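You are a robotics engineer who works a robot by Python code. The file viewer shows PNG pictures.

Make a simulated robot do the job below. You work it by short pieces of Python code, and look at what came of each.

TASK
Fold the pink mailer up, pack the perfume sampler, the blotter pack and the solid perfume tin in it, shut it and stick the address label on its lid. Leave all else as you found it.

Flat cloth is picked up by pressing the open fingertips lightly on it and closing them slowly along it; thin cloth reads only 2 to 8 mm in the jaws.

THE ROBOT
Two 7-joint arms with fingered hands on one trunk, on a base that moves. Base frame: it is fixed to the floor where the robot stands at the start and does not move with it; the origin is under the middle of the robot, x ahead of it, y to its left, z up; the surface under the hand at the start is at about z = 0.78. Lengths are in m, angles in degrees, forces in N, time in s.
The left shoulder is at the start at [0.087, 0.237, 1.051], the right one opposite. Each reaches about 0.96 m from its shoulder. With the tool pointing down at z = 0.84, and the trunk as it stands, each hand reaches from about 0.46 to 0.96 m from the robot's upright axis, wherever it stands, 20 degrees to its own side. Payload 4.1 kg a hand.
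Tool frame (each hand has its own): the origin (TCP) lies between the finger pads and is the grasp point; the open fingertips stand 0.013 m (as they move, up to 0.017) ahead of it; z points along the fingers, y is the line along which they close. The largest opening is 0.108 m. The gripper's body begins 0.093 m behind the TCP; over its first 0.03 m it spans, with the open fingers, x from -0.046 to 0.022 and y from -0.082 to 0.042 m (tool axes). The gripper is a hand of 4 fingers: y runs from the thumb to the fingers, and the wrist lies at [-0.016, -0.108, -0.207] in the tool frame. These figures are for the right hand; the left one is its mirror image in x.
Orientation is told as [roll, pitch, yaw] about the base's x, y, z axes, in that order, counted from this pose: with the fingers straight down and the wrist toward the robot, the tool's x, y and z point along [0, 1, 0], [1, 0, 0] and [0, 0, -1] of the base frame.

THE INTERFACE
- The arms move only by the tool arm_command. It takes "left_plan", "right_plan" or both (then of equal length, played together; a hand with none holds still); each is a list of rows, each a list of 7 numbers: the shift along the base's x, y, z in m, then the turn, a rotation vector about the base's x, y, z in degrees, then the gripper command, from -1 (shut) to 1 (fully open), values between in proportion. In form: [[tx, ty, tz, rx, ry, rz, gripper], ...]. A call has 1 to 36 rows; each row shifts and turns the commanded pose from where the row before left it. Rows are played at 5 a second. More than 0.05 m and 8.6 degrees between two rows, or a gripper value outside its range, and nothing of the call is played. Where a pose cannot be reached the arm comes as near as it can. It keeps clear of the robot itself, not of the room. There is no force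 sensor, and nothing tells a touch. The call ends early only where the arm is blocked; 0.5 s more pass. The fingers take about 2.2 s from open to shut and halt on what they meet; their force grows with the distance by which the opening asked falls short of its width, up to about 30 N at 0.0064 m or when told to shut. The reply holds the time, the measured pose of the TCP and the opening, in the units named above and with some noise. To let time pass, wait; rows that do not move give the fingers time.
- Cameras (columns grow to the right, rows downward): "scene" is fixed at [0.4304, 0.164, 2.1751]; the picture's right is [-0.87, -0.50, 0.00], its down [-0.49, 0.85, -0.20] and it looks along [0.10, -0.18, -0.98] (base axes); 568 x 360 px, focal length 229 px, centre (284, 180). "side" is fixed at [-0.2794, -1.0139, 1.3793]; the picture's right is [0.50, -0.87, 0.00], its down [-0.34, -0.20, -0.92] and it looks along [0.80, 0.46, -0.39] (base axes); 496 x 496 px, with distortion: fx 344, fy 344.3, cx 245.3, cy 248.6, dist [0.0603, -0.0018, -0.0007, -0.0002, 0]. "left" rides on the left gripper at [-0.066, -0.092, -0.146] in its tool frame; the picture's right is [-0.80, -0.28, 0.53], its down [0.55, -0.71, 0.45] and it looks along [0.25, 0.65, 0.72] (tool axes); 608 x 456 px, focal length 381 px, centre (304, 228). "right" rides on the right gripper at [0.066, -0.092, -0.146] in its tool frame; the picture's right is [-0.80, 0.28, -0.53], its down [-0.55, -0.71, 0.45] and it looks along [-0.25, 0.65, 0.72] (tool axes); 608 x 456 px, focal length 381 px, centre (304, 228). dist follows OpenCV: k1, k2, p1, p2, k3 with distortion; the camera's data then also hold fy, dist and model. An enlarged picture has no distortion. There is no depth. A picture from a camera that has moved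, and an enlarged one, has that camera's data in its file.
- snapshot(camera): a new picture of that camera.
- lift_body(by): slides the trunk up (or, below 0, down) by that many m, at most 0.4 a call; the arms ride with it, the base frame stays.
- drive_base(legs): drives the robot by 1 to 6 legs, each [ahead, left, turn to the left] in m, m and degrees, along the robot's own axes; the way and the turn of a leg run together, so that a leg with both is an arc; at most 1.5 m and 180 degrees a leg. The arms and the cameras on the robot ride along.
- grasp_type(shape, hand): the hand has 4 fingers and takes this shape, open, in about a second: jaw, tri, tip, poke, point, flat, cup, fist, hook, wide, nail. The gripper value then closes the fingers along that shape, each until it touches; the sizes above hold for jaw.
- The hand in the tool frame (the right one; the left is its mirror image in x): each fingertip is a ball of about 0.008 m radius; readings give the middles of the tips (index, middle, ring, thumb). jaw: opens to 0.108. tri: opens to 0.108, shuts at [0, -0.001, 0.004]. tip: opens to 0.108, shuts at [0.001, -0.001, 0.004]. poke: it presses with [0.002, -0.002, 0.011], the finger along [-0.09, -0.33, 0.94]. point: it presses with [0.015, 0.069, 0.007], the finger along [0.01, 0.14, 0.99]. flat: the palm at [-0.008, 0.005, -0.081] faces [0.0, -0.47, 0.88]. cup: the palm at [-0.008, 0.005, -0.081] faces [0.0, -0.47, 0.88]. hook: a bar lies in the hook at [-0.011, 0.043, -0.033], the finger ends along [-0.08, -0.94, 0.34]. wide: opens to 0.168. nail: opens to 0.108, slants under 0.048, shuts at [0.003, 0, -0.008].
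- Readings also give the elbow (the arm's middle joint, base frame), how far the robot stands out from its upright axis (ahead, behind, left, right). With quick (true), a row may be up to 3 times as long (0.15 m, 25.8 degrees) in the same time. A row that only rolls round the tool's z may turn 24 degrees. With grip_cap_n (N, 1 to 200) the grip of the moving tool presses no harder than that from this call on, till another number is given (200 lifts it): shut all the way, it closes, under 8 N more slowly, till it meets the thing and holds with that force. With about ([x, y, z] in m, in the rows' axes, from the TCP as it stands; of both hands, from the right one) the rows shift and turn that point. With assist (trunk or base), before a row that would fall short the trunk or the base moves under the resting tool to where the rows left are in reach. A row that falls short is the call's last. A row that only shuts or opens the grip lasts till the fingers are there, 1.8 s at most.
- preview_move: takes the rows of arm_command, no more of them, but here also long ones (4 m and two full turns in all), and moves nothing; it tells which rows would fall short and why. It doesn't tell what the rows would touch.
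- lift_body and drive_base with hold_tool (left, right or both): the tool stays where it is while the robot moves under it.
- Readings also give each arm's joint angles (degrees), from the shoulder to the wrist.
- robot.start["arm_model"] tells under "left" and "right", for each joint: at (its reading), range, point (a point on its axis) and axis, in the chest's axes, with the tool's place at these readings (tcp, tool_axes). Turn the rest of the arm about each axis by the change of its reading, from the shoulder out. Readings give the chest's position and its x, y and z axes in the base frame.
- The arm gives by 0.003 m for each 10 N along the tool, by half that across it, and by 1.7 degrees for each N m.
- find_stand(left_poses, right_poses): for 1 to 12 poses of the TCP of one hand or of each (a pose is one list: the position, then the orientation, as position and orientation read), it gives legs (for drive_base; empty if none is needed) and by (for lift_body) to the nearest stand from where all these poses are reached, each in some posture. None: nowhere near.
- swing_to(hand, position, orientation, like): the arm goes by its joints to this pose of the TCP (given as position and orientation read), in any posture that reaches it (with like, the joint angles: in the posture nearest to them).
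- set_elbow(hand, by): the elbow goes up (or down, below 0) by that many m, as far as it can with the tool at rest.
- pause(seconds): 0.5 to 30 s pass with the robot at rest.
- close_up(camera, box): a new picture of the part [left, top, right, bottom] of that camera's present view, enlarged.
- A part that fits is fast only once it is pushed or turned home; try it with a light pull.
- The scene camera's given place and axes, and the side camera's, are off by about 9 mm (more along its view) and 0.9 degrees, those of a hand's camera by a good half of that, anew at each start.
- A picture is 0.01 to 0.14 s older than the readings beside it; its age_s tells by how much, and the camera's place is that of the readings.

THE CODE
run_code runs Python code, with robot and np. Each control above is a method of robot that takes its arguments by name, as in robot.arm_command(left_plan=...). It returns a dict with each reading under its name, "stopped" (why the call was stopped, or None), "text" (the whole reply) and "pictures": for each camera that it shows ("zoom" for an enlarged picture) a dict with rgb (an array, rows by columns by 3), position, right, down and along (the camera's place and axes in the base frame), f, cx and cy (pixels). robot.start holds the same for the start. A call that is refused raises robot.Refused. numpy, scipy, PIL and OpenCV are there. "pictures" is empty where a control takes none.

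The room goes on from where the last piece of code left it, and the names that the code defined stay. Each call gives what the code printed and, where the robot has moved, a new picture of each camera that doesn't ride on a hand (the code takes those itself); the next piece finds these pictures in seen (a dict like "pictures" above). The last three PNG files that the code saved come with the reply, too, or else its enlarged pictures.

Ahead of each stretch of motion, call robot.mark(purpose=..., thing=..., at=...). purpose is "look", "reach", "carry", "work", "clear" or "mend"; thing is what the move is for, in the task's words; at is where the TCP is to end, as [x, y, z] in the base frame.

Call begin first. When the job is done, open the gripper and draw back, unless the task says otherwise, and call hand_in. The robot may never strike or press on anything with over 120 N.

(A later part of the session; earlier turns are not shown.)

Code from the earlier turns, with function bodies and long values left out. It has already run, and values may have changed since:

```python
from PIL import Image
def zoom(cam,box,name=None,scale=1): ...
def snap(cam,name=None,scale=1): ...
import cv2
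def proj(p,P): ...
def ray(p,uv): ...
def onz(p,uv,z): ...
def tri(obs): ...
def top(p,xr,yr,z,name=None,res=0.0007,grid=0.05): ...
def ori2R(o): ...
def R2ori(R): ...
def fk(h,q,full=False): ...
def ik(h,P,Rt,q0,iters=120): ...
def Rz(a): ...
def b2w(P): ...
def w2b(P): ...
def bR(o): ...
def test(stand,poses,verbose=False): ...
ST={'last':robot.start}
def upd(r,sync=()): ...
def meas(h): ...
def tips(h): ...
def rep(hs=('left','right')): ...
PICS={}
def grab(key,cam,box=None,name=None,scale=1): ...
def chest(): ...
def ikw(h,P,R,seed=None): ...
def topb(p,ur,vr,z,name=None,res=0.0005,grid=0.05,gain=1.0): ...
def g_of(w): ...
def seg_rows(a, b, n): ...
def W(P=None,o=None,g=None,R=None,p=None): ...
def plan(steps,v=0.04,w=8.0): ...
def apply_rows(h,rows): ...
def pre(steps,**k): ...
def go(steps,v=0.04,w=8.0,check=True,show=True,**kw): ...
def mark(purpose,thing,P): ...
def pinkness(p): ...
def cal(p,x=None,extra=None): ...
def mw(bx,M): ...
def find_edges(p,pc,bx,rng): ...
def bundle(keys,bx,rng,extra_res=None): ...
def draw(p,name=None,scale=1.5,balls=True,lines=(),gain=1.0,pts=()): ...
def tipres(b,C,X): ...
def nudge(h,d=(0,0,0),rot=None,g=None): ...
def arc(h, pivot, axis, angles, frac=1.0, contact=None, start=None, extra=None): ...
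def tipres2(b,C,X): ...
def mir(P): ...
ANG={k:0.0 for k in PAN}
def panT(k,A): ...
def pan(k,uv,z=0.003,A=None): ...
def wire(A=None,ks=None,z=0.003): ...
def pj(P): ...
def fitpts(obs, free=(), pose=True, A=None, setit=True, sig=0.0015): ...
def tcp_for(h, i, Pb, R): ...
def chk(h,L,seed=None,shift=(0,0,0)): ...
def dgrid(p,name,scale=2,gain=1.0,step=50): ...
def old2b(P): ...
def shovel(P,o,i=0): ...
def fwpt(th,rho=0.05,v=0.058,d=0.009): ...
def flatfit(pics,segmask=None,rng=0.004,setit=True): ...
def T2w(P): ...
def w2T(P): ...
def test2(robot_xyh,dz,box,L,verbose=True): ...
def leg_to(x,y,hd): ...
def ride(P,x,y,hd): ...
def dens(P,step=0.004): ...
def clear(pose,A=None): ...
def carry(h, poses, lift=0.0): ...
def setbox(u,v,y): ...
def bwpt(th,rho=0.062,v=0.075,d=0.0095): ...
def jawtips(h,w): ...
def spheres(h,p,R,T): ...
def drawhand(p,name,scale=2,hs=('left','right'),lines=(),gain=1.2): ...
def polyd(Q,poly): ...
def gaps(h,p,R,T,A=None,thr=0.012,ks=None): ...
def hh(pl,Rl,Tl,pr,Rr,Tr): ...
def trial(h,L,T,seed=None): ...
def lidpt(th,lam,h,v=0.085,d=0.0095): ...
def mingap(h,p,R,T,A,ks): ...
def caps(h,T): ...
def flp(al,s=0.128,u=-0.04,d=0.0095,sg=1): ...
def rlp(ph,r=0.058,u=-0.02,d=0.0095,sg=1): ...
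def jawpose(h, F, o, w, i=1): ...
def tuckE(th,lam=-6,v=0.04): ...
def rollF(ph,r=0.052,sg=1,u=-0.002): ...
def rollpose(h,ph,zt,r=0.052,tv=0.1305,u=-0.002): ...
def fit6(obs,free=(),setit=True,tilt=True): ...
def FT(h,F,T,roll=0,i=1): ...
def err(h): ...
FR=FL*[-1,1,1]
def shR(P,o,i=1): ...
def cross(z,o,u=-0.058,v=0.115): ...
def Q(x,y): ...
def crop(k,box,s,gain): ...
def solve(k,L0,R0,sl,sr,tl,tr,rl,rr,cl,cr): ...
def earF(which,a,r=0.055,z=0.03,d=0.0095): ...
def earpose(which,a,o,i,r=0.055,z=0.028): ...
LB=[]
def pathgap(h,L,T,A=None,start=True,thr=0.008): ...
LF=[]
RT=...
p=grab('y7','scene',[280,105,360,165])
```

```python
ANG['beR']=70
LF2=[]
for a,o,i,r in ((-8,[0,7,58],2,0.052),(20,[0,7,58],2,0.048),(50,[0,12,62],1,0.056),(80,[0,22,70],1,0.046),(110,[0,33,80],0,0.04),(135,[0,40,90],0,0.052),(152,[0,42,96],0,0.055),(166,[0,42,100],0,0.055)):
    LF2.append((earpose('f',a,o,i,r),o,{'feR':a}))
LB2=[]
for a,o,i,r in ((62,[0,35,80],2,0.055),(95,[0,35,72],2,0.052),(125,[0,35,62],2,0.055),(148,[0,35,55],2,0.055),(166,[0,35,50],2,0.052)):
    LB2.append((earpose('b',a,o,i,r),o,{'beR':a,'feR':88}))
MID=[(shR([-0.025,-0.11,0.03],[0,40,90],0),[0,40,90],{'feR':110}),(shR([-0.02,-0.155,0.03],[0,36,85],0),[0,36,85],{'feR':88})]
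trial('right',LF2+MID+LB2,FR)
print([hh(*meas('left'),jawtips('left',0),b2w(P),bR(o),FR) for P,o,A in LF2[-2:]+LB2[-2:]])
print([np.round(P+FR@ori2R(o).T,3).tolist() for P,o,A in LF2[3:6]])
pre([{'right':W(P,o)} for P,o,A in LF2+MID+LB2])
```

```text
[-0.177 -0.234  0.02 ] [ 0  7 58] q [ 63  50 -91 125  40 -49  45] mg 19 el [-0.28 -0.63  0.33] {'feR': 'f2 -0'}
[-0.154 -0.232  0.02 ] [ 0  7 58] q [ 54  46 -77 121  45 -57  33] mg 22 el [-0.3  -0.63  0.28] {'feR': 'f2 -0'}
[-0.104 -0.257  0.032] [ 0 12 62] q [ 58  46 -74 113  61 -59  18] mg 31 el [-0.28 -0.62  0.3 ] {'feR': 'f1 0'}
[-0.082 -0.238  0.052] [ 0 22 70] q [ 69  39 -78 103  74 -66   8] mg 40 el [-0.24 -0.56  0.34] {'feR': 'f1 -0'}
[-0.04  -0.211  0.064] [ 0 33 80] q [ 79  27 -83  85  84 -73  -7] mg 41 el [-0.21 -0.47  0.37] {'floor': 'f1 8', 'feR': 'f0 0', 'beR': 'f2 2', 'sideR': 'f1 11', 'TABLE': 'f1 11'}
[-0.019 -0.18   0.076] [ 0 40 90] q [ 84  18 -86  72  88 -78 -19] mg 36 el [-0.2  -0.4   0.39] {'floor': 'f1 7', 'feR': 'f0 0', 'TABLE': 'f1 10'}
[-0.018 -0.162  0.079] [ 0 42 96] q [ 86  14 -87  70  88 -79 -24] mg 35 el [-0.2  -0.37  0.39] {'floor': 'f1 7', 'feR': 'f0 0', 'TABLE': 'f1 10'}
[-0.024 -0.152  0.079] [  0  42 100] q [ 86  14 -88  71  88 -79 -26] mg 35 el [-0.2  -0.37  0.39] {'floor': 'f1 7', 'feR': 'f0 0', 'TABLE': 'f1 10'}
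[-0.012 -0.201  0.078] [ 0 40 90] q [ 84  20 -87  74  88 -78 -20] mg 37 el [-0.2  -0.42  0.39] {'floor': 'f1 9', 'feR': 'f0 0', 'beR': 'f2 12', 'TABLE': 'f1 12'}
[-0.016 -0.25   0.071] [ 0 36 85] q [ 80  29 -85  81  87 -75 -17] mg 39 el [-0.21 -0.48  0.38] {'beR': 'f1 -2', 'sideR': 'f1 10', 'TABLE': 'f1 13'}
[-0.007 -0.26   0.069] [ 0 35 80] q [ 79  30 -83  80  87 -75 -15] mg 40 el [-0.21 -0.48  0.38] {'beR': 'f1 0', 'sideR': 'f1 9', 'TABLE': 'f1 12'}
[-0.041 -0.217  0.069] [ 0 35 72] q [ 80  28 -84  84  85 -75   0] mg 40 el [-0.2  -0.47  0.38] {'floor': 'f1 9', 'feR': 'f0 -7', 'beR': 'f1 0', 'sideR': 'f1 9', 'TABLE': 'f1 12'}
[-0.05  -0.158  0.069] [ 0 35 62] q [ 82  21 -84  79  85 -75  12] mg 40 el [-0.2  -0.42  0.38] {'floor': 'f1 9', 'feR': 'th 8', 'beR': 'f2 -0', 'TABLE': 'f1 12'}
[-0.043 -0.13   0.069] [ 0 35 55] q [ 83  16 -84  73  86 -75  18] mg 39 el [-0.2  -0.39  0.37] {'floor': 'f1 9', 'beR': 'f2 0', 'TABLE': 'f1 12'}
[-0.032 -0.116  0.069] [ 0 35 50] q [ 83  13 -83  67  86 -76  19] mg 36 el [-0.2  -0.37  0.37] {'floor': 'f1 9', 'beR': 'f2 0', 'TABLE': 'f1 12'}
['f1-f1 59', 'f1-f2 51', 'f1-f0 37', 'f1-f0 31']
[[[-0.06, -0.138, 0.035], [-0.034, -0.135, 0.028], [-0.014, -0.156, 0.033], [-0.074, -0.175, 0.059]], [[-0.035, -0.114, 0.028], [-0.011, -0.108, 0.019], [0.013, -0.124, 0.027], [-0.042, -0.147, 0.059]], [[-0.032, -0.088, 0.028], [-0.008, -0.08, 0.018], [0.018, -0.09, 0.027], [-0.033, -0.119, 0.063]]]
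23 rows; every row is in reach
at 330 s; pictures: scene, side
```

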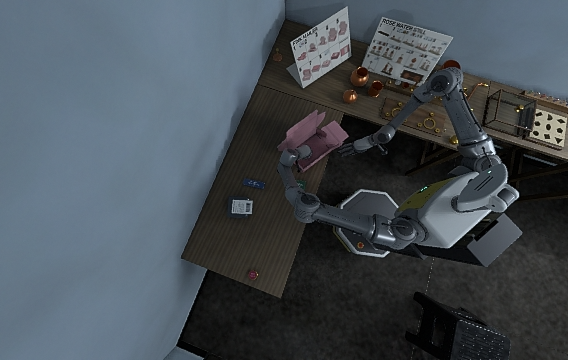

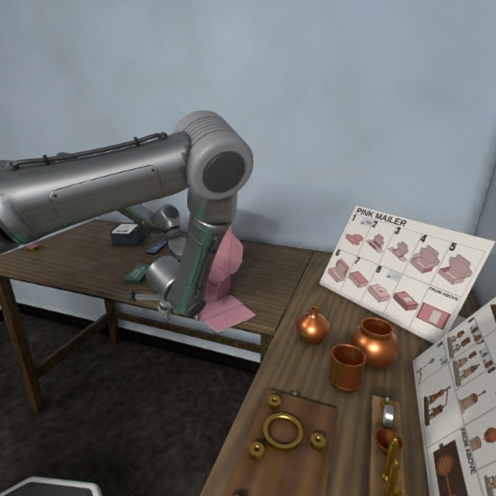

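```python
LF2=[]
for a,o,i,r in ((-8,[0,7,58],2,0.052),(20,[0,7,58],2,0.048),(50,[0,12,62],1,0.054),(78,[0,20,68],1,0.046),(105,[0,28,72],0,0.026),(135,[0,36,80],0,0.04),(152,[0,42,92],0,0.052),(167,[0,42,100],0,0.055)):
    LF2.append((earpose('f',a,o,i,r,z=0.032),o,{'feR':a}))
MID=[(shR([-0.042,-0.095,0.032],[0,36,80],0),[0,36,80],{'feR':135}),(shR([-0.046,-0.135,0.032],[0,30,72],0),[0,30,72],{'feR':88}),(shR([-0.035,-0.172,0.032],[0,28,72],0),[0,28,72],{'feR':88})]
LB2=[]
for a,o,i,r in ((62,[0,28,75],1,0.055),(90,[0,30,72],1,0.055),(125,[0,35,62],2,0.052),(148,[0,35,55],2,0.055),(167,[0,35,50],2,0.052)):
    LB2.append((earpose('b',a,o,i,r,z=0.032 if i==2 else 0.026),o,{'beR':a,'feR':120}))
trial('right',LF2+MID+LB2,FR)
print(pathgap('right',LF2+MID,FR,start=False,A={'feR':180}))
print([hh(*meas('left'),jawtips('left',0),b2w(P),bR(o),FR) for P,o,A in LF2[-2:]+LB2[-2:]])
pre([{'right':W(P,o)} for P,o,A in LF2+MID+LB2])
```

```text
[-0.177 -0.234  0.024] [ 0  7 58] q [ 64  50 -92 125  40 -49  45] mg 18 el [-0.28 -0.63  0.33] {'feR': 'f2 -0'}
[-0.154 -0.232  0.024] [ 0  7 58] q [ 54  47 -77 122  46 -57  33] mg 22 el [-0.3  -0.63  0.28] {'feR': 'f2 -0'}
[-0.106 -0.256  0.036] [ 0 12 62] q [ 59  46 -74 113  61 -60  18] mg 30 el [-0.28 -0.62  0.3 ] {'feR': 'f1 -0'}
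[-0.087 -0.238  0.052] [ 0 20 68] q [ 68  40 -77 105  71 -65  11] mg 38 el [-0.24 -0.57  0.33] {'feR': 'f1 0'}
[-0.067 -0.219  0.06 ] [ 0 28 72] q [ 75  33 -81  96  79 -70   5] mg 45 el [-0.22 -0.52  0.36] {'feR': 'f0 -0', 'beR': 'f2 5', 'TABLE': 'f1 16'}
[-0.044 -0.191  0.073] [ 0 36 80] q [ 82  24 -85  83  86 -75  -6] mg 39 el [-0.2  -0.44  0.38] {'floor': 'f1 12', 'feR': 'f0 0', 'TABLE': 'f1 15'}
[-0.026 -0.165  0.083] [ 0 42 92] q [ 86  16 -88  72  89 -79 -19] mg 35 el [-0.2  -0.38  0.39] {'floor': 'f1 11', 'feR': 'f0 -0', 'TABLE': 'f1 14'}
[-0.025 -0.151  0.083] [  0  42 100] q [ 86  14 -88  72  88 -79 -26] mg 35 el [-0.2  -0.37  0.39] {'floor': 'f1 11', 'front': 'f0 10', 'feR': 'f0 -0', 'TABLE': 'f1 14'}
[-0.046 -0.19   0.073] [ 0 36 80] q [ 82  24 -86  83  87 -75  -5] mg 40 el [-0.2  -0.44  0.39] {'floor': 'f1 12', 'feR': 'f0 -2', 'TABLE': 'f1 15'}
[-0.064 -0.232  0.063] [ 0 30 72] q [ 77  34 -83  95  81 -70   4] mg 44 el [-0.22 -0.52  0.37] {'feR': 'f1 3', 'beR': 'f2 4', 'TABLE': 'f1 16'}
[-0.054 -0.27   0.06 ] [ 0 28 72] q [ 74  39 -81  96  81 -69   0] mg 45 el [-0.23 -0.55  0.37] {'TABLE': 'f1 16'}
[-0.003 -0.26   0.062] [ 0 28 75] q [ 75  32 -79  82  84 -71 -12] mg 44 el [-0.22 -0.51  0.36] {'beR': 'f0 0'}
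[-0.022 -0.227  0.066] [ 0 30 72] q [ 77  30 -80  84  83 -72  -3] mg 42 el [-0.21 -0.49  0.37] {'beR': 'f1 -0'}
[-0.049 -0.163  0.073] [ 0 35 62] q [ 82  21 -84  80  86 -75  12] mg 40 el [-0.2  -0.43  0.38] {'feR': 'th -2', 'beR': 'f1 0', 'TABLE': 'f1 16'}
[-0.043 -0.13   0.073] [ 0 35 55] q [ 83  16 -84  73  86 -75  18] mg 39 el [-0.2  -0.39  0.38] {'feR': 'th 6', 'beR': 'f2 0', 'TABLE': 'f1 16'}
[-0.03  -0.116  0.073] [ 0 35 50] q [ 84  13 -83  67  87 -76  19] mg 36 el [-0.2  -0.37  0.38] {'back': 'f2 12', 'beR': 'f2 0', 'TABLE': 'f1 16'}
{'beR': (-0.0, 'f2', 8, 0.83)}
['f1-f1 63', 'f1-f2 50', 'f1-f0 36', 'f2-f0 31']
27 rows; every row is in reach
at 330 s; pictures: scene, side
```

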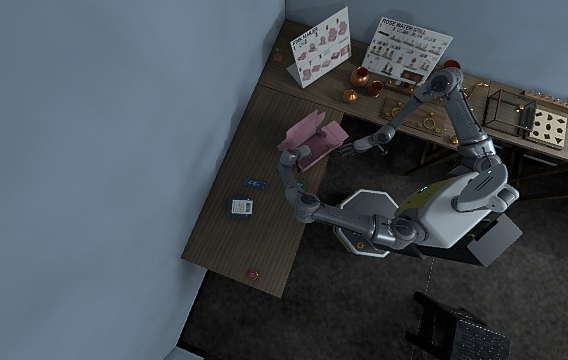

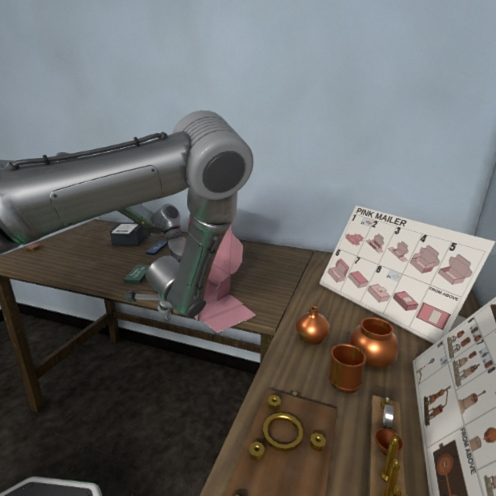

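```python
mark('work','pink mailer',LF2[-1][0])
go([{'right':W(P,o)} for P,o,A in LF2],v=0.02,w=6)
print(err('left'))
p=grab('y8','scene',[280,105,360,165]); draw(p,'s2.png',scale=2,gain=1.6,balls=True,lines=wire({**ANG,'feR':167},['beR','feR','inR']))
p=grab('y9','right'); draw(p,'s3.png',scale=1.6,gain=1.3,balls=True)
```

```text
t 334.7 stopped None
right box [-0.0252 -0.1519  0.0829] ori [ 0.  42.1 99.9] err mm [ 0.2 -0.5 -0.1] w 0.0001 q [ 105.    7. -134.   51.  -37.   58.  122.] elbow [-0.21 -0.31  0.48]
[ 0.9754 -0.2156  8.2   ]
at 335 s; pictures: scene, side, s2.png, s3.png
```

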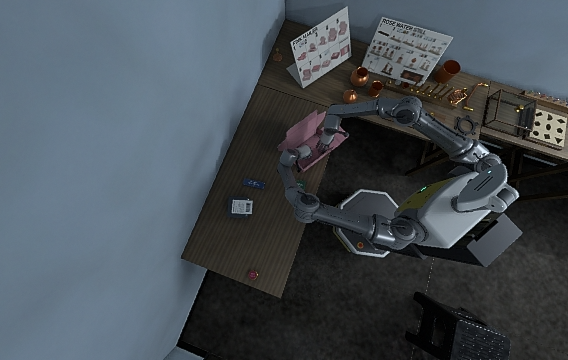

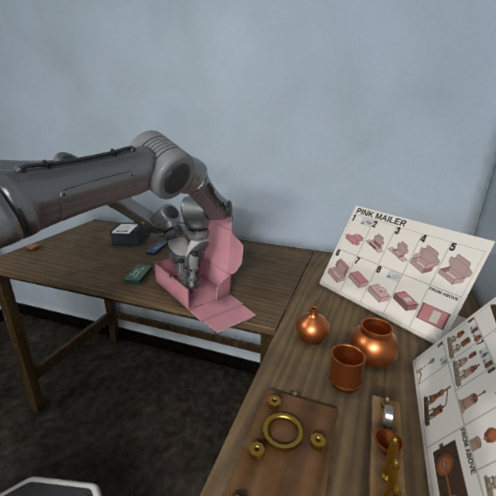

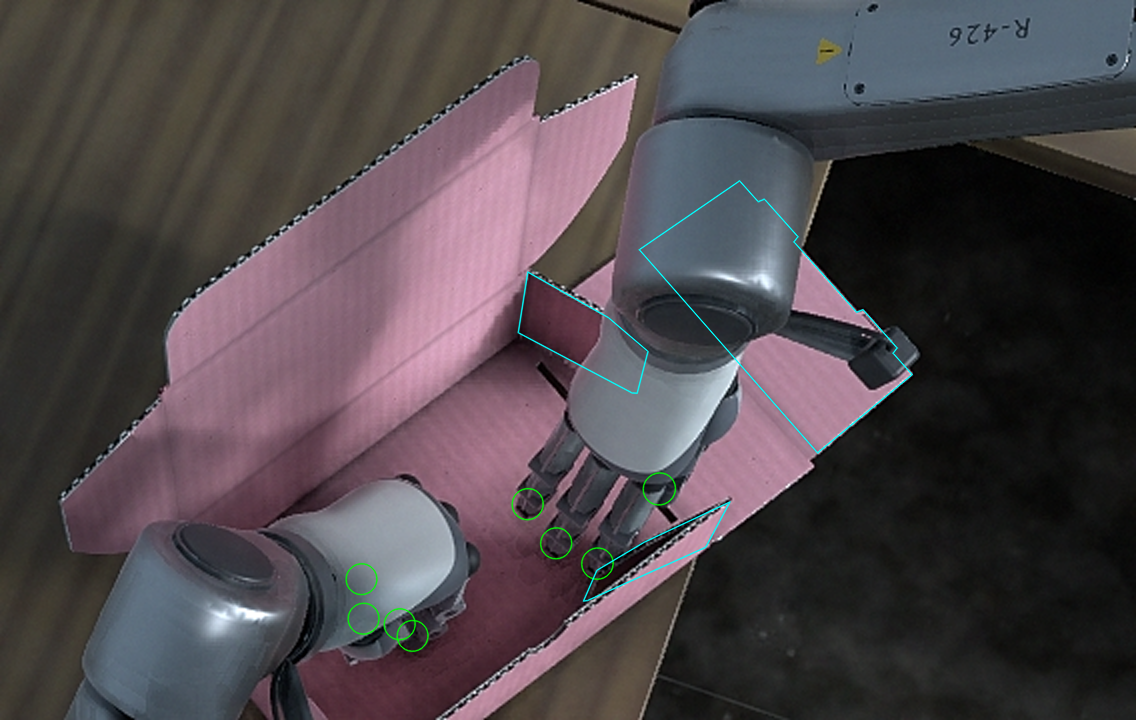

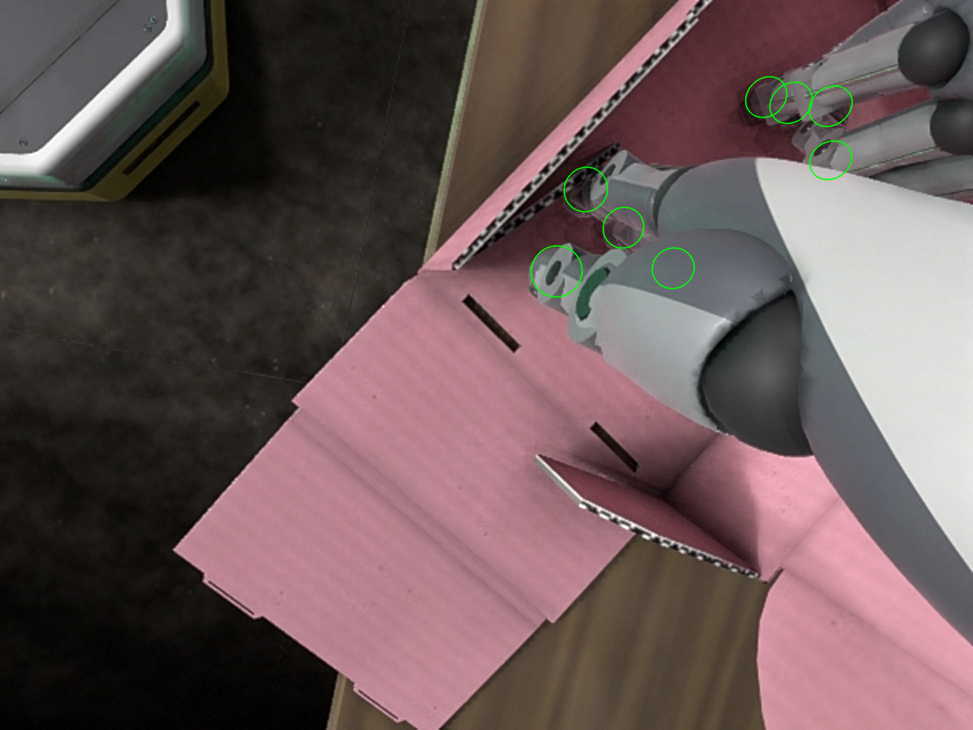

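```python
MID=[(shR([-0.046,-0.095,0.032],[0,36,80],0),[0,36,80],{}),(shR([-0.051,-0.135,0.032],[0,30,70],0),[0,30,70],{}),(shR([-0.04,-0.174,0.032],[0,28,72],0),[0,28,72],{})]
mark('reach','pink mailer',LB2[0][0])
go([{'right':W(P,o)} for P,o,A in MID+[(LB2[0][0]+[0,-0.008,0],LB2[0][1],0)]],v=0.028,w=8)
p=grab('y10','scene',[295,115,355,160]); draw(p,'s2.png',scale=2,gain=1.6,balls=True,lines=wire({**ANG,'feR':88},['beR','feR']))
p=grab('y11','right'); draw(p,'s3.png',scale=1.6,gain=1.3,balls=True,lines=wire({**ANG,'feR':88},['beR','feR']))
```

```text
t 337.5 stopped None
right box [-0.0032 -0.2677  0.061 ] ori [ 0.  27.9 75.1] err mm [-0.4 -0.  -0.7] w 0.0001 q [  96.   30. -125.   62.  -44.   46.  134.] elbow [-0.2  -0.46  0.47]
at 337 s; pictures: scene, side, s2.png, s3.png
```

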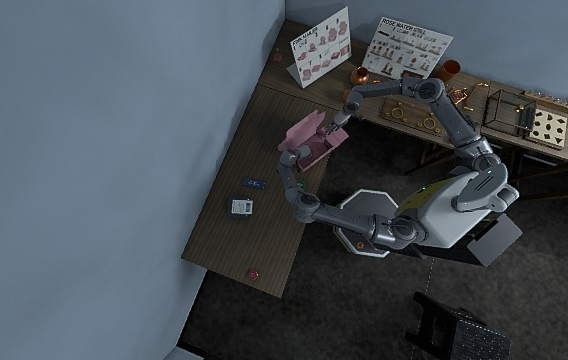

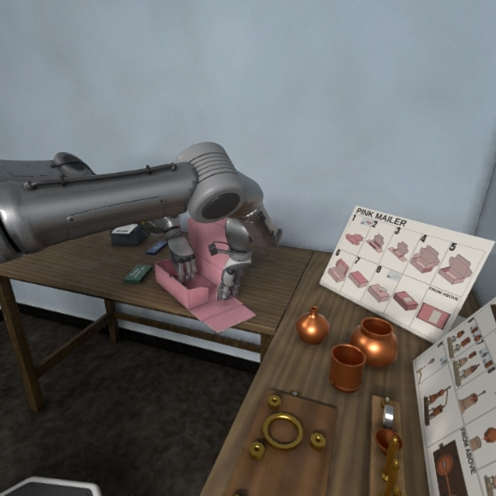

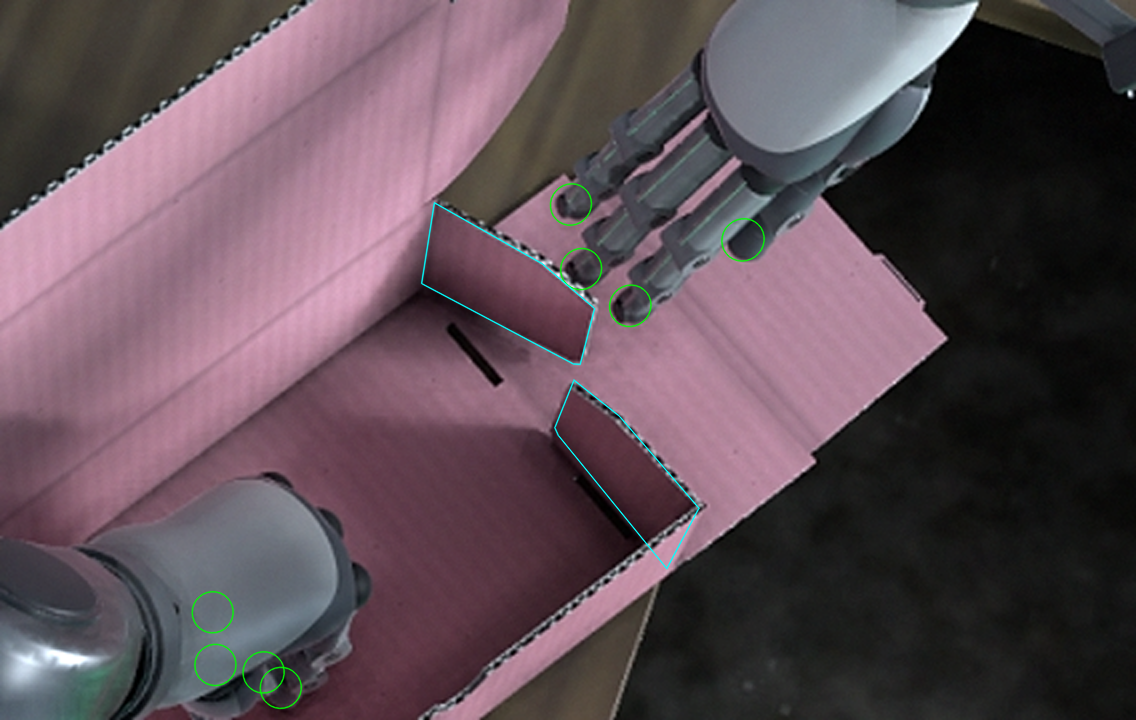

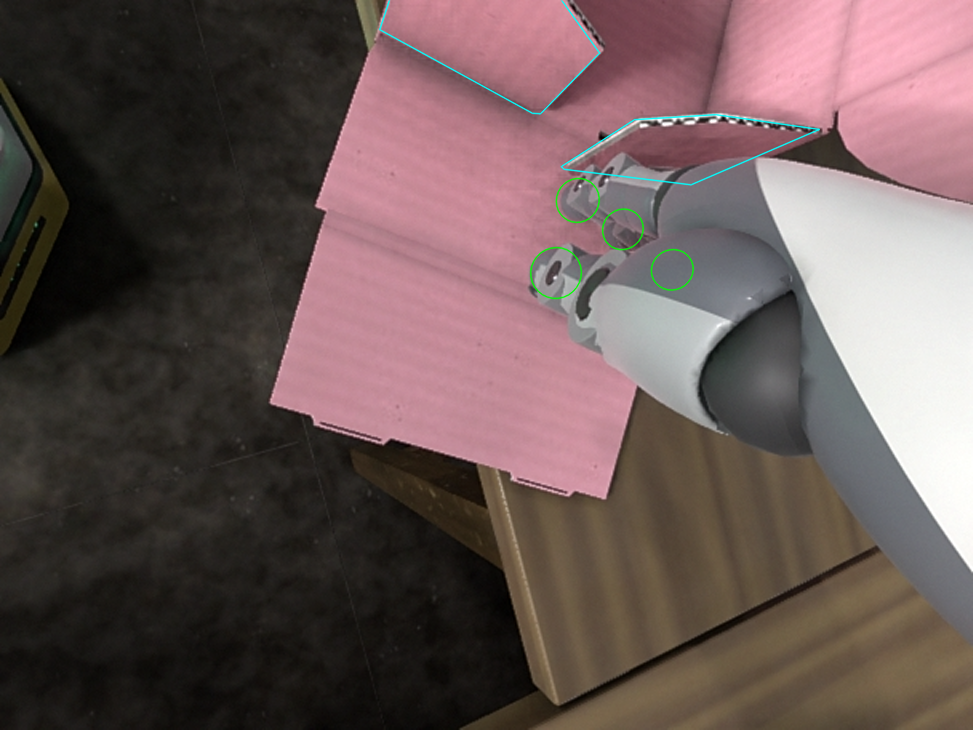

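```python
ANG['feR']=88
LB2=[]
for a,o,i,r in ((70,[0,32,80],1,0.046),(95,[0,36,82],1,0.044),(122,[0,38,82],2,0.034),(148,[0,38,80],2,0.048),(167,[0,38,76],2,0.052)):
    LB2.append((earpose('b',a,o,i,r,z=0.044 if i==2 else 0.036),o,{'beR':a}))
trial('right',LB2,FR)
print(pathgap('right',LB2,FR,A={'beR':180}),[hh(*meas('left'),jawtips('left',0),b2w(P),bR(o),FR) for P,o,A in LB2[-2:]])
LS=[(shR([-0.02,-0.325,0.035],[0,0,68]),[0,0,68],{}),(shR([-0.06,-0.315,-0.012],[0,-18,62]),[0,-18,62],{}),(shR([-0.05,-0.285,-0.026],[0,-22,62]),[0,-22,62],{}),(shR([-0.04,-0.248,-0.026],[0,-22,62]),[0,-22,62],{})]
trial('right',LS,FR); print(pathgap('right',LS,FR,start=False))
print([np.round(w2T(b2w(P)+bR(o)@np.array([-0.016,-0.108,-0.207])),3) for P,o,A in LS])
pre([{'right':W(P,o)} for P,o,A in LB2+LB2[-2::-1]+LS])
```

```text
[ 0.01  -0.25   0.079] [ 0 32 80] q [ 85  27 -93  51 -74  68 137] mg 35 el [-0.2  -0.46  0.4 ] {'beR': 'f0 -0'}
[ 0.007 -0.225  0.087] [ 0 36 82] q [ 86  22 -92  46 -77  73 137] mg 34 el [-0.2  -0.42  0.4 ] {'feR': 'f0 5', 'beR': 'f1 0'}
[-0.006 -0.192  0.09 ] [ 0 38 82] q [ 87  17 -93  45 -77  75 140] mg 31 el [-0.2  -0.39  0.4 ] {'feR': 'th 12', 'beR': 'f2 0'}
[-0.007 -0.163  0.09 ] [ 0 38 80] q [ 88  13 -93  40 -77  76 142] mg 30 el [-0.2  -0.36  0.4 ] {'beR': 'f2 0'}
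[ 0.001 -0.147  0.09 ] [ 0 38 76] q [ 88   9 -91  31 -77  77 142] mg 29 el [-0.21 -0.34  0.39] {'beR': 'f2 -0'}
{'feR': (-3.0, 'f0', 2, 0.33)} ['f1-f1 60', 'f1-f0 45']
[-0.073 -0.426  0.015] [ 0  0 68] q [ 61  65 -90  85 -51  32 114] mg 56 el [-0.34 -0.71  0.37] {}
[-0.117 -0.4   -0.066] [  0 -18  62] q [ 31  60 -69  88 -35  20  84] mg 56 el [-0.43 -0.72  0.24] {'TABLE': 'neck 9'}
[-0.106 -0.366 -0.087] [  0 -22  62] q [ 28  54 -66  83 -32  20  77] mg 60 el [-0.43 -0.7   0.21] {'TABLE': 'neck -7'}
[-0.096 -0.329 -0.087] [  0 -22  62] q [ 32  51 -70  83 -31  16  78] mg 60 el [-0.41 -0.68  0.2 ] {'inR': 'f0 11', 'TABLE': 'wrist 9'}
{'TABLE': (-7.0, 'neck', 1, 1.0)}
[array([-0.416, -0.284,  0.222]), array([-0.499, -0.26 ,  0.097]), array([-0.481, -0.243,  0.065]), array([-0.453, -0.217,  0.065])]
21 rows; every row is in reach
at 337 s; pictures: scene, side
```

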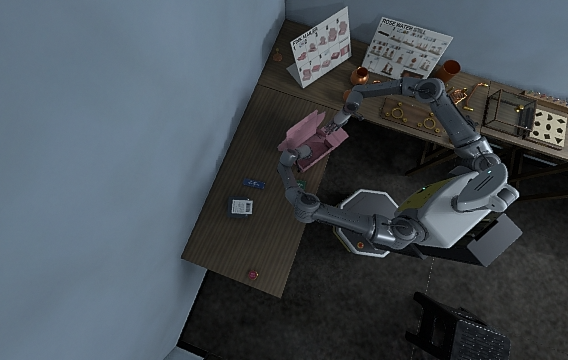

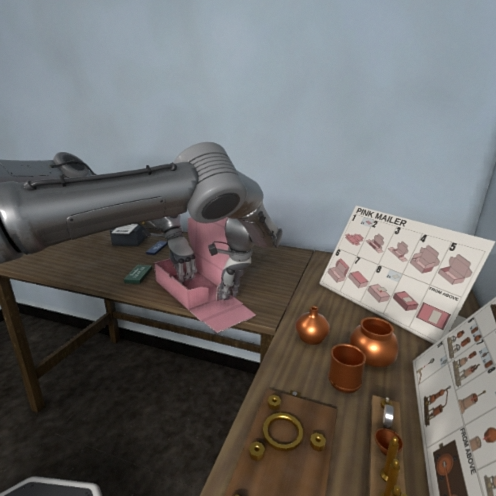

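```python
KS=['sideR','spineR','inR']
def pushpose(F,n,o,A,i=0,ks=KS,T=None,h='right'):
    T=FR if T is None else T; n=np.array(n,float); P=np.array(F)-ori2R(o)@T[i]+n*0.03
    for _ in range(8): P=P-n*mingap(h,b2w(P),bR(o),T,A,ks)
    return P
def nrm(al): a=np.radians(al); return [0,-np.sin(a),-np.cos(a)]
LS=[(shR([-0.07,-0.26,0.05],[0,10,50],0),[0,10,50],{}),(shR([-0.125,-0.245,0.005],[0,-12,32],0),[0,-12,32],{}),(shR([-0.11,-0.24,-0.028],[0,-22,25],0),[0,-22,25],{}),(shR([-0.05,-0.228,-0.028],[0,-22,25],0),[0,-22,25],{})]
LU=[]
for al,s,o in ((0,0.11,[0,-22,25]),(15,0.112,[0,-22,25]),(35,0.112,[0,-22,28]),(55,0.11,[0,-20,32]),(75,0.104,[0,-16,38]),(91,0.098,[0,-12,42])):
    A={'sideR':al,'beR':90,'feR':90}; LU.append((pushpose(flp(al,s,-0.04 if al>10 else -0.048,sg=-1),nrm(al),o,A),o,A))
LV=[]
for ph,r,o in ((25,0.023,[-5,-8,42]),(50,0.024,[-10,-2,42]),(72,0.026,[-15,5,40]),(92,0.028,[-18,10,38])):
    A={'sideR':91,'spineR':ph,'beR':90,'feR':90}; LV.append((pushpose(rlp(ph+1,r,-0.03,sg=-1),nrm(91+ph),o,A),o,A))
trial('right',LS+LU+LV,FR); print(pathgap('right',LS,FR,start=False))
print([np.round(w2T(b2w(P)+bR(o)@np.array([-0.016,-0.108,-0.207])),3) for P,o,A in LS])
print([np.round(P+FR[0]@ori2R(o).T,3).tolist() for P,o,A in LU+LV])
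pre([{'right':W(P,o)} for P,o,A in LS+LU+LV])
```

```text
[-0.126 -0.347  0.046] [ 0 10 50] q [  78   62 -107  122   49  -35   46] mg 21 el [-0.3  -0.67  0.44] {}
[-0.198 -0.305 -0.037] [  0 -12  32] q [ 24  54 -74 124  -8 -48  67] mg 19 el [-0.45 -0.7   0.19] {}
[-0.182 -0.287 -0.086] [  0 -22  25] q [  8  40 -61 111 -28 -40  68] mg 33 el [-0.54 -0.64  0.11] {}
[-0.122 -0.275 -0.086] [  0 -22  25] q [ 13  35 -57 104 -20 -38  62] mg 39 el [-0.5  -0.62  0.1 ] {'inR': 'f1 4'}
[-0.12  -0.277 -0.082] [  0 -22  25] q [ 12  35 -56 105 -19 -38  59] mg 39 el [-0.5  -0.61  0.09] {'inR': 'f1 0'}
[-0.112 -0.282 -0.05 ] [  0 -22  25] q [ 14  36 -55 110 -14 -42  56] mg 34 el [-0.49 -0.62  0.1 ] {'inR': 'f0 -0', 'TABLE': 'f1 16'}
[-0.109 -0.272 -0.005] [  0 -22  28] q [ 19  40 -56 116  -7 -46  54] mg 28 el [-0.46 -0.64  0.12] {'inR': 'f0 0'}
[-0.107 -0.247  0.031] [  0 -20  32] q [ 26  41 -59 120   1 -51  52] mg 23 el [-0.42 -0.64  0.15] {'inR': 'f0 0'}
[-0.104 -0.221  0.051] [  0 -16  38] q [ 34  42 -62 121  12 -54  49] mg 22 el [-0.38 -0.63  0.18] {'inR': 'f0 -0'}
[-0.101 -0.199  0.057] [  0 -12  42] q [ 41  41 -65 120  20 -56  46] mg 24 el [-0.34 -0.62  0.2 ] {'spineR': 'f0 10', 'inR': 'f0 -0'}
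[-0.092 -0.192  0.064] [-5 -8 42] q [ 46  38 -67 119  21 -63  47] mg 25 el [-0.31 -0.6   0.21] {'spineR': 'f0 8', 'inR': 'f0 -0'}
[-0.093 -0.186  0.073] [-10  -2  42] q [ 56  38 -75 119  26 -70  51] mg 25 el [-0.28 -0.58  0.26] {'spineR': 'f0 8', 'inR': 'f0 -0'}
[-0.096 -0.177  0.082] [-15   5  40] q [ 68  35 -85 117  34 -75  58] mg 26 el [-0.23 -0.54  0.32] {'spineR': 'f1 8', 'inR': 'f0 -0'}
[-0.099 -0.169  0.083] [-18  10  38] q [ 76  32 -91 115  41 -77  62] mg 28 el [-0.21 -0.51  0.36] {'sideR': 'f1 11', 'spineR': 'f1 5', 'inR': 'f0 -0'}
{'inR': (4.0, 'f1', 2, 1.0)}
[array([-0.406, -0.149,  0.268]), array([-0.533, -0.057,  0.143]), array([-0.539, -0.029,  0.065]), array([-0.482, -0.049,  0.065])]
[[-0.048, -0.23, -0.024], [-0.04, -0.234, 0.008], [-0.04, -0.22, 0.053], [-0.04, -0.19, 0.086], [-0.04, -0.155, 0.1], [-0.04, -0.127, 0.1], [-0.03, -0.117, 0.099], [-0.03, -0.107, 0.096], [-0.03, -0.098, 0.091], [-0.03, -0.092, 0.083]]
25 rows; right hand would fall short: row 24, 25 (row 24: joint 5, 7 at its end (1 is at the shoulder); short by 0.003 m and 2.0 degrees; another posture of the arm reaches the last pose; with assist the robot looks for a place from which the rows are in reach)
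right fingertips at the last pose, as now bent (base frame): [[0.479, -0.397, 0.866], [0.497, -0.419, 0.867], [0.496, -0.441, 0.88], [0.432, -0.409, 0.878]]
at 337 s; pictures: scene, side
```

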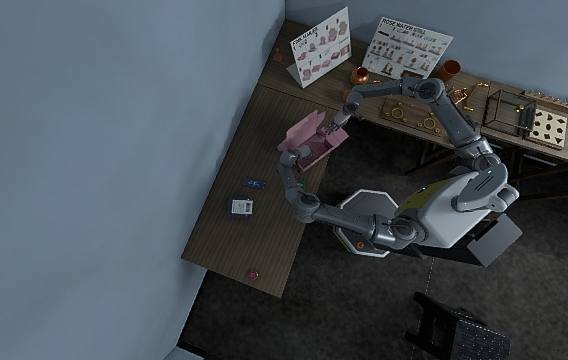

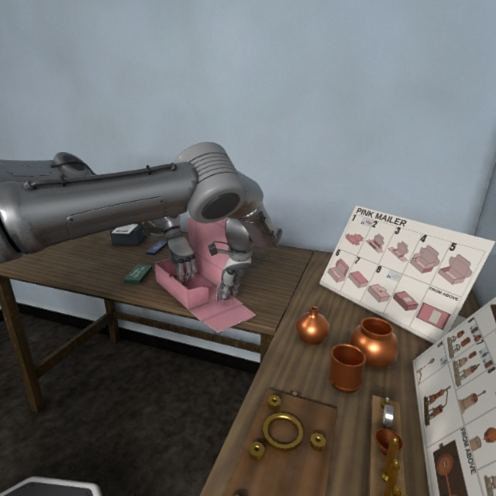

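```python
LB2[1]=(LB2[1][0]+[0.005,0,0.003],LB2[1][1],LB2[1][2]); LB2[2]=(LB2[2][0]+[0.003,-0.003,0.003],LB2[2][1],LB2[2][2])
mark('work','pink mailer',LB2[-1][0])
go([{'right':W(P,o)} for P,o,A in LB2],v=0.022,w=6)
p=grab('z6','scene',[295,115,355,160]); draw(p,'s1.png',scale=2,gain=1.6,balls=True,lines=wire({**ANG,'beR':167},['beR','feR']))
mark('reach','pink mailer',LS[1][0])
go([{'right':W(P,o)} for P,o,A in LB2[-2:0:-1]]+[{'right':W(LB2[0][0]+[-0.005,-0.02,0.005],[0,28,75])}]+[{'right':W(P,o),'v':0.04,'w':8} for P,o,A in LS[:2]],v=0.03,w=8)
p=grab('z7','scene',[295,115,355,160]); draw(p,'s2.png',scale=2,gain=1.6,balls=True,lines=wire({**ANG,'beR':87},['beR','feR','inR']))
p=grab('z8','right'); draw(p,'s3.png',scale=1.6,gain=1.3,balls=True,lines=wire({**ANG,'beR':87},['beR','feR','inR']))
print(w2T(ST['last']['right_elbow']))
```

```text
t 339.8 stopped None
right box [ 0.0013 -0.1474  0.0881] ori [ 0.3 38.2 76.1] err mm [ 0.1 -0.5 -1.7] w 0.0001 q [  97.    8. -123.   36.  -44.   67.  139.] elbow [-0.21 -0.32  0.44]
t 345.6 stopped None
right box [-0.1982 -0.3072 -0.0381] ori [  0.1 -12.2  32. ] err mm [-0.4 -1.8 -0.7] w 0.0001 q [  -6.   16.   -7.  118. -147.   64.  159.] elbow [-0.62 -0.52  0.04]
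[-0.8519 -0.0051  0.037 ]
at 346 s; pictures: scene, side, s1.png, s2.png, s3.png
```

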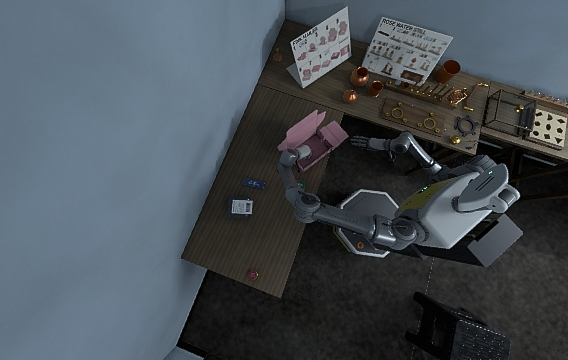

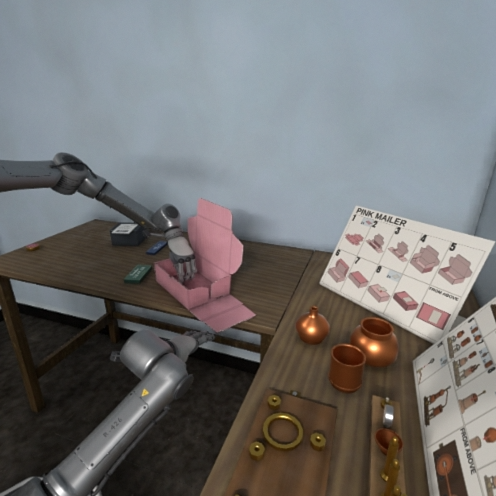

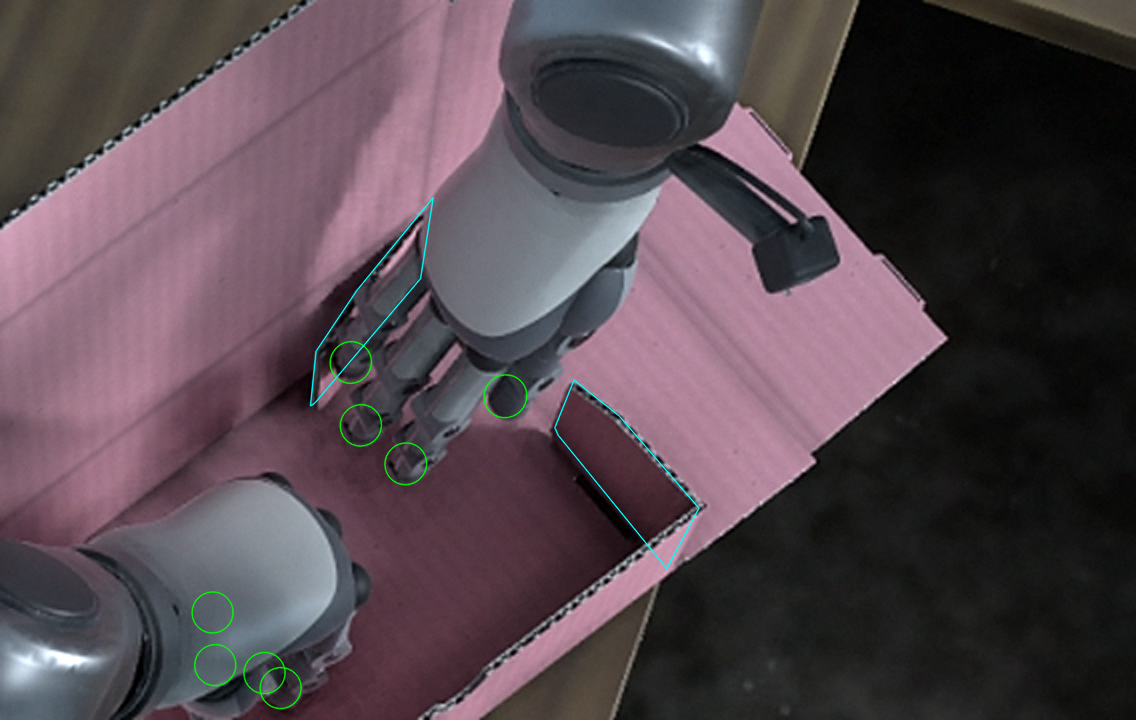

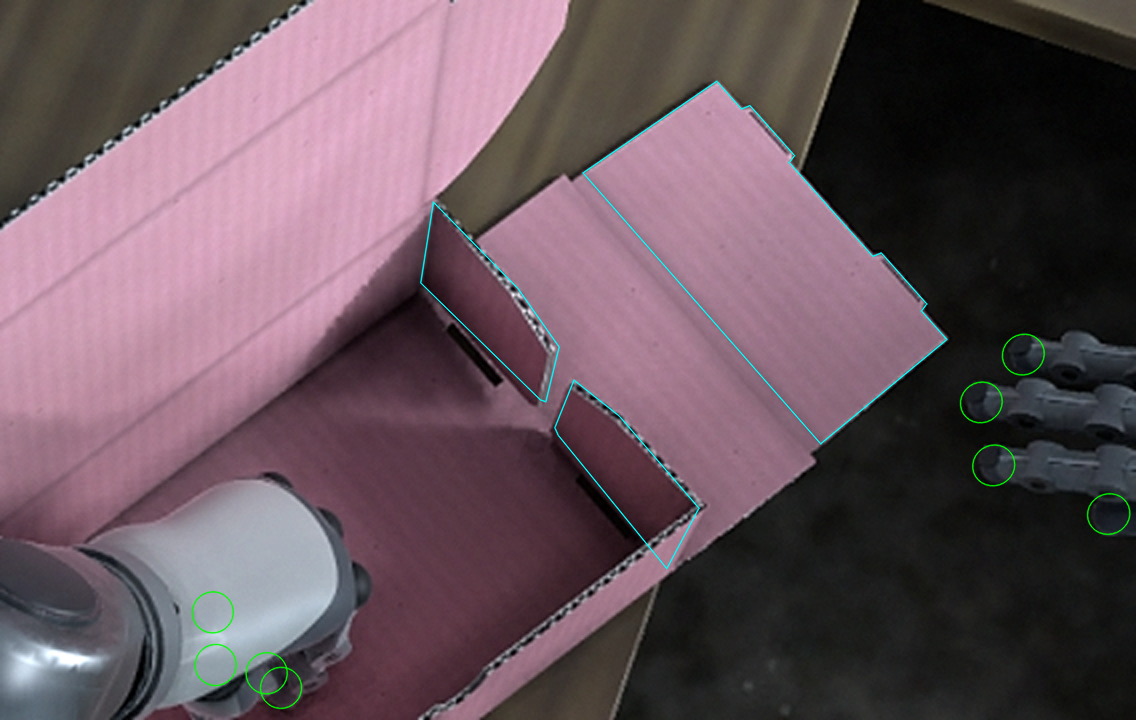

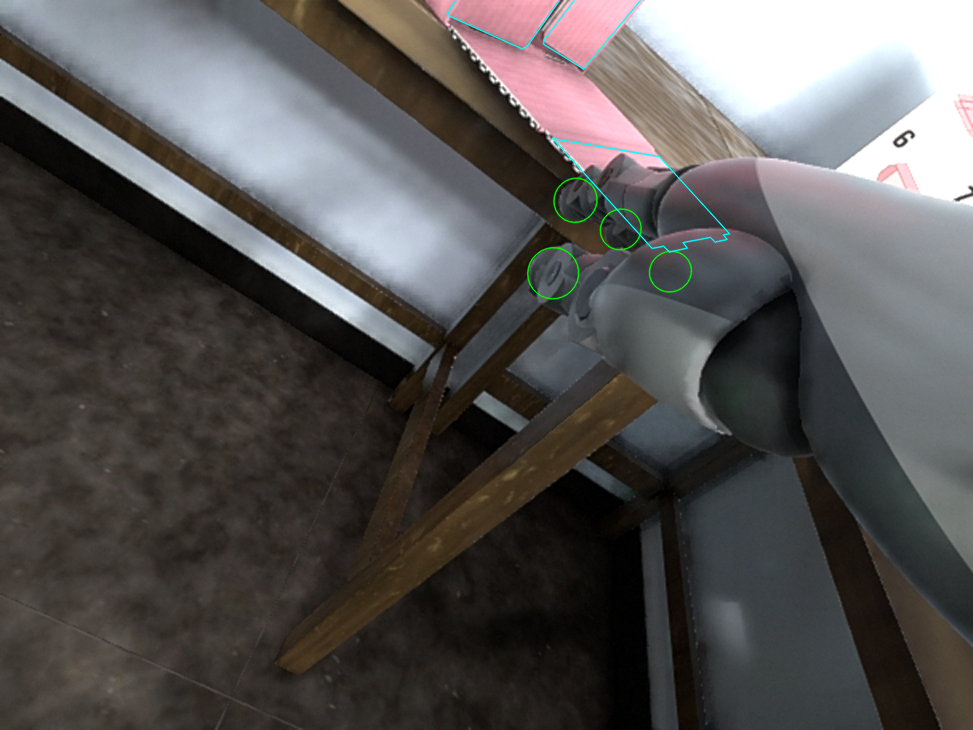

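```python
ANG['beR']=87
a=np.asarray(PICS['sc']['rgb']); b=np.asarray(grab('sc2','scene')['rgb'])
p=grab('sc3','scene',[340,50,568,194]); draw(p,'s1.png',scale=2,gain=1.5,balls=False)
Image.fromarray(np.vstack([cv2.resize(x[50:194,340:568],None,fx=4,fy=4,interpolation=cv2.INTER_CUBIC) for x in(np.asarray(PICS['sc1']['rgb']),b)])).save('s2.png')
c,Rc=chest(); q=ST['last']['right_joint angles']; pts=[Rc@x+c for x in fk('right',q,True)[2]]
print([np.round(w2T(x),3).tolist() for x in pts])
Sh,El,Wr=pts[1],pts[3],pts[5]; l1,l2=np.linalg.norm(El-Sh),np.linalg.norm(Wr-El); print(l1,l2)
for P,o,A in [LS[1],LS[3],LU[3],LU[5]]:
    Wn=b2w(P)+bR(o)@np.array([-0.016,-0.108,-0.207]); d=np.linalg.norm(Wn-Sh); e=(Wn-Sh)/d; x=(l1**2-l2**2+d*d)/2/d; r=np.sqrt(l1**2-x*x)
    up=np.array([0,0,1.])-e*e[2]; up/=np.linalg.norm(up); sd=np.cross(e,up)
    print([np.round(w2T(Sh+e*x+r*(np.cos(t)*up+np.sin(t)*sd)),2).tolist() for t in np.radians([60,90,110,130,150,170])])
```

```text
[[-0.753, 0.138, 0.411], [-0.793, 0.076, 0.411], [-0.819, 0.056, 0.301], [-0.852, -0.005, 0.04], [-0.751, -0.049, 0.048], [-0.537, -0.057, 0.142], [-0.496, -0.056, 0.106]]
0.38418956285387446 0.3346934682050621
[[-0.66, -0.28, 0.36], [-0.77, -0.27, 0.25], [-0.82, -0.22, 0.17], [-0.85, -0.15, 0.11], [-0.86, -0.06, 0.06], [-0.83, 0.04, 0.03]]
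[[-0.61, -0.25, 0.3], [-0.71, -0.24, 0.21], [-0.77, -0.2, 0.15], [-0.8, -0.14, 0.09], [-0.82, -0.06, 0.05], [-0.8, 0.03, 0.03]]
[[-0.61, -0.26, 0.4], [-0.69, -0.27, 0.28], [-0.73, -0.24, 0.19], [-0.75, -0.17, 0.12], [-0.76, -0.09, 0.07], [-0.74, 0.0, 0.04]]
[[-0.57, -0.24, 0.44], [-0.63, -0.26, 0.31], [-0.66, -0.23, 0.22], [-0.68, -0.18, 0.14], [-0.68, -0.1, 0.09], [-0.67, -0.01, 0.06]]
at 346 s; pictures: s1.png, s2.png
```

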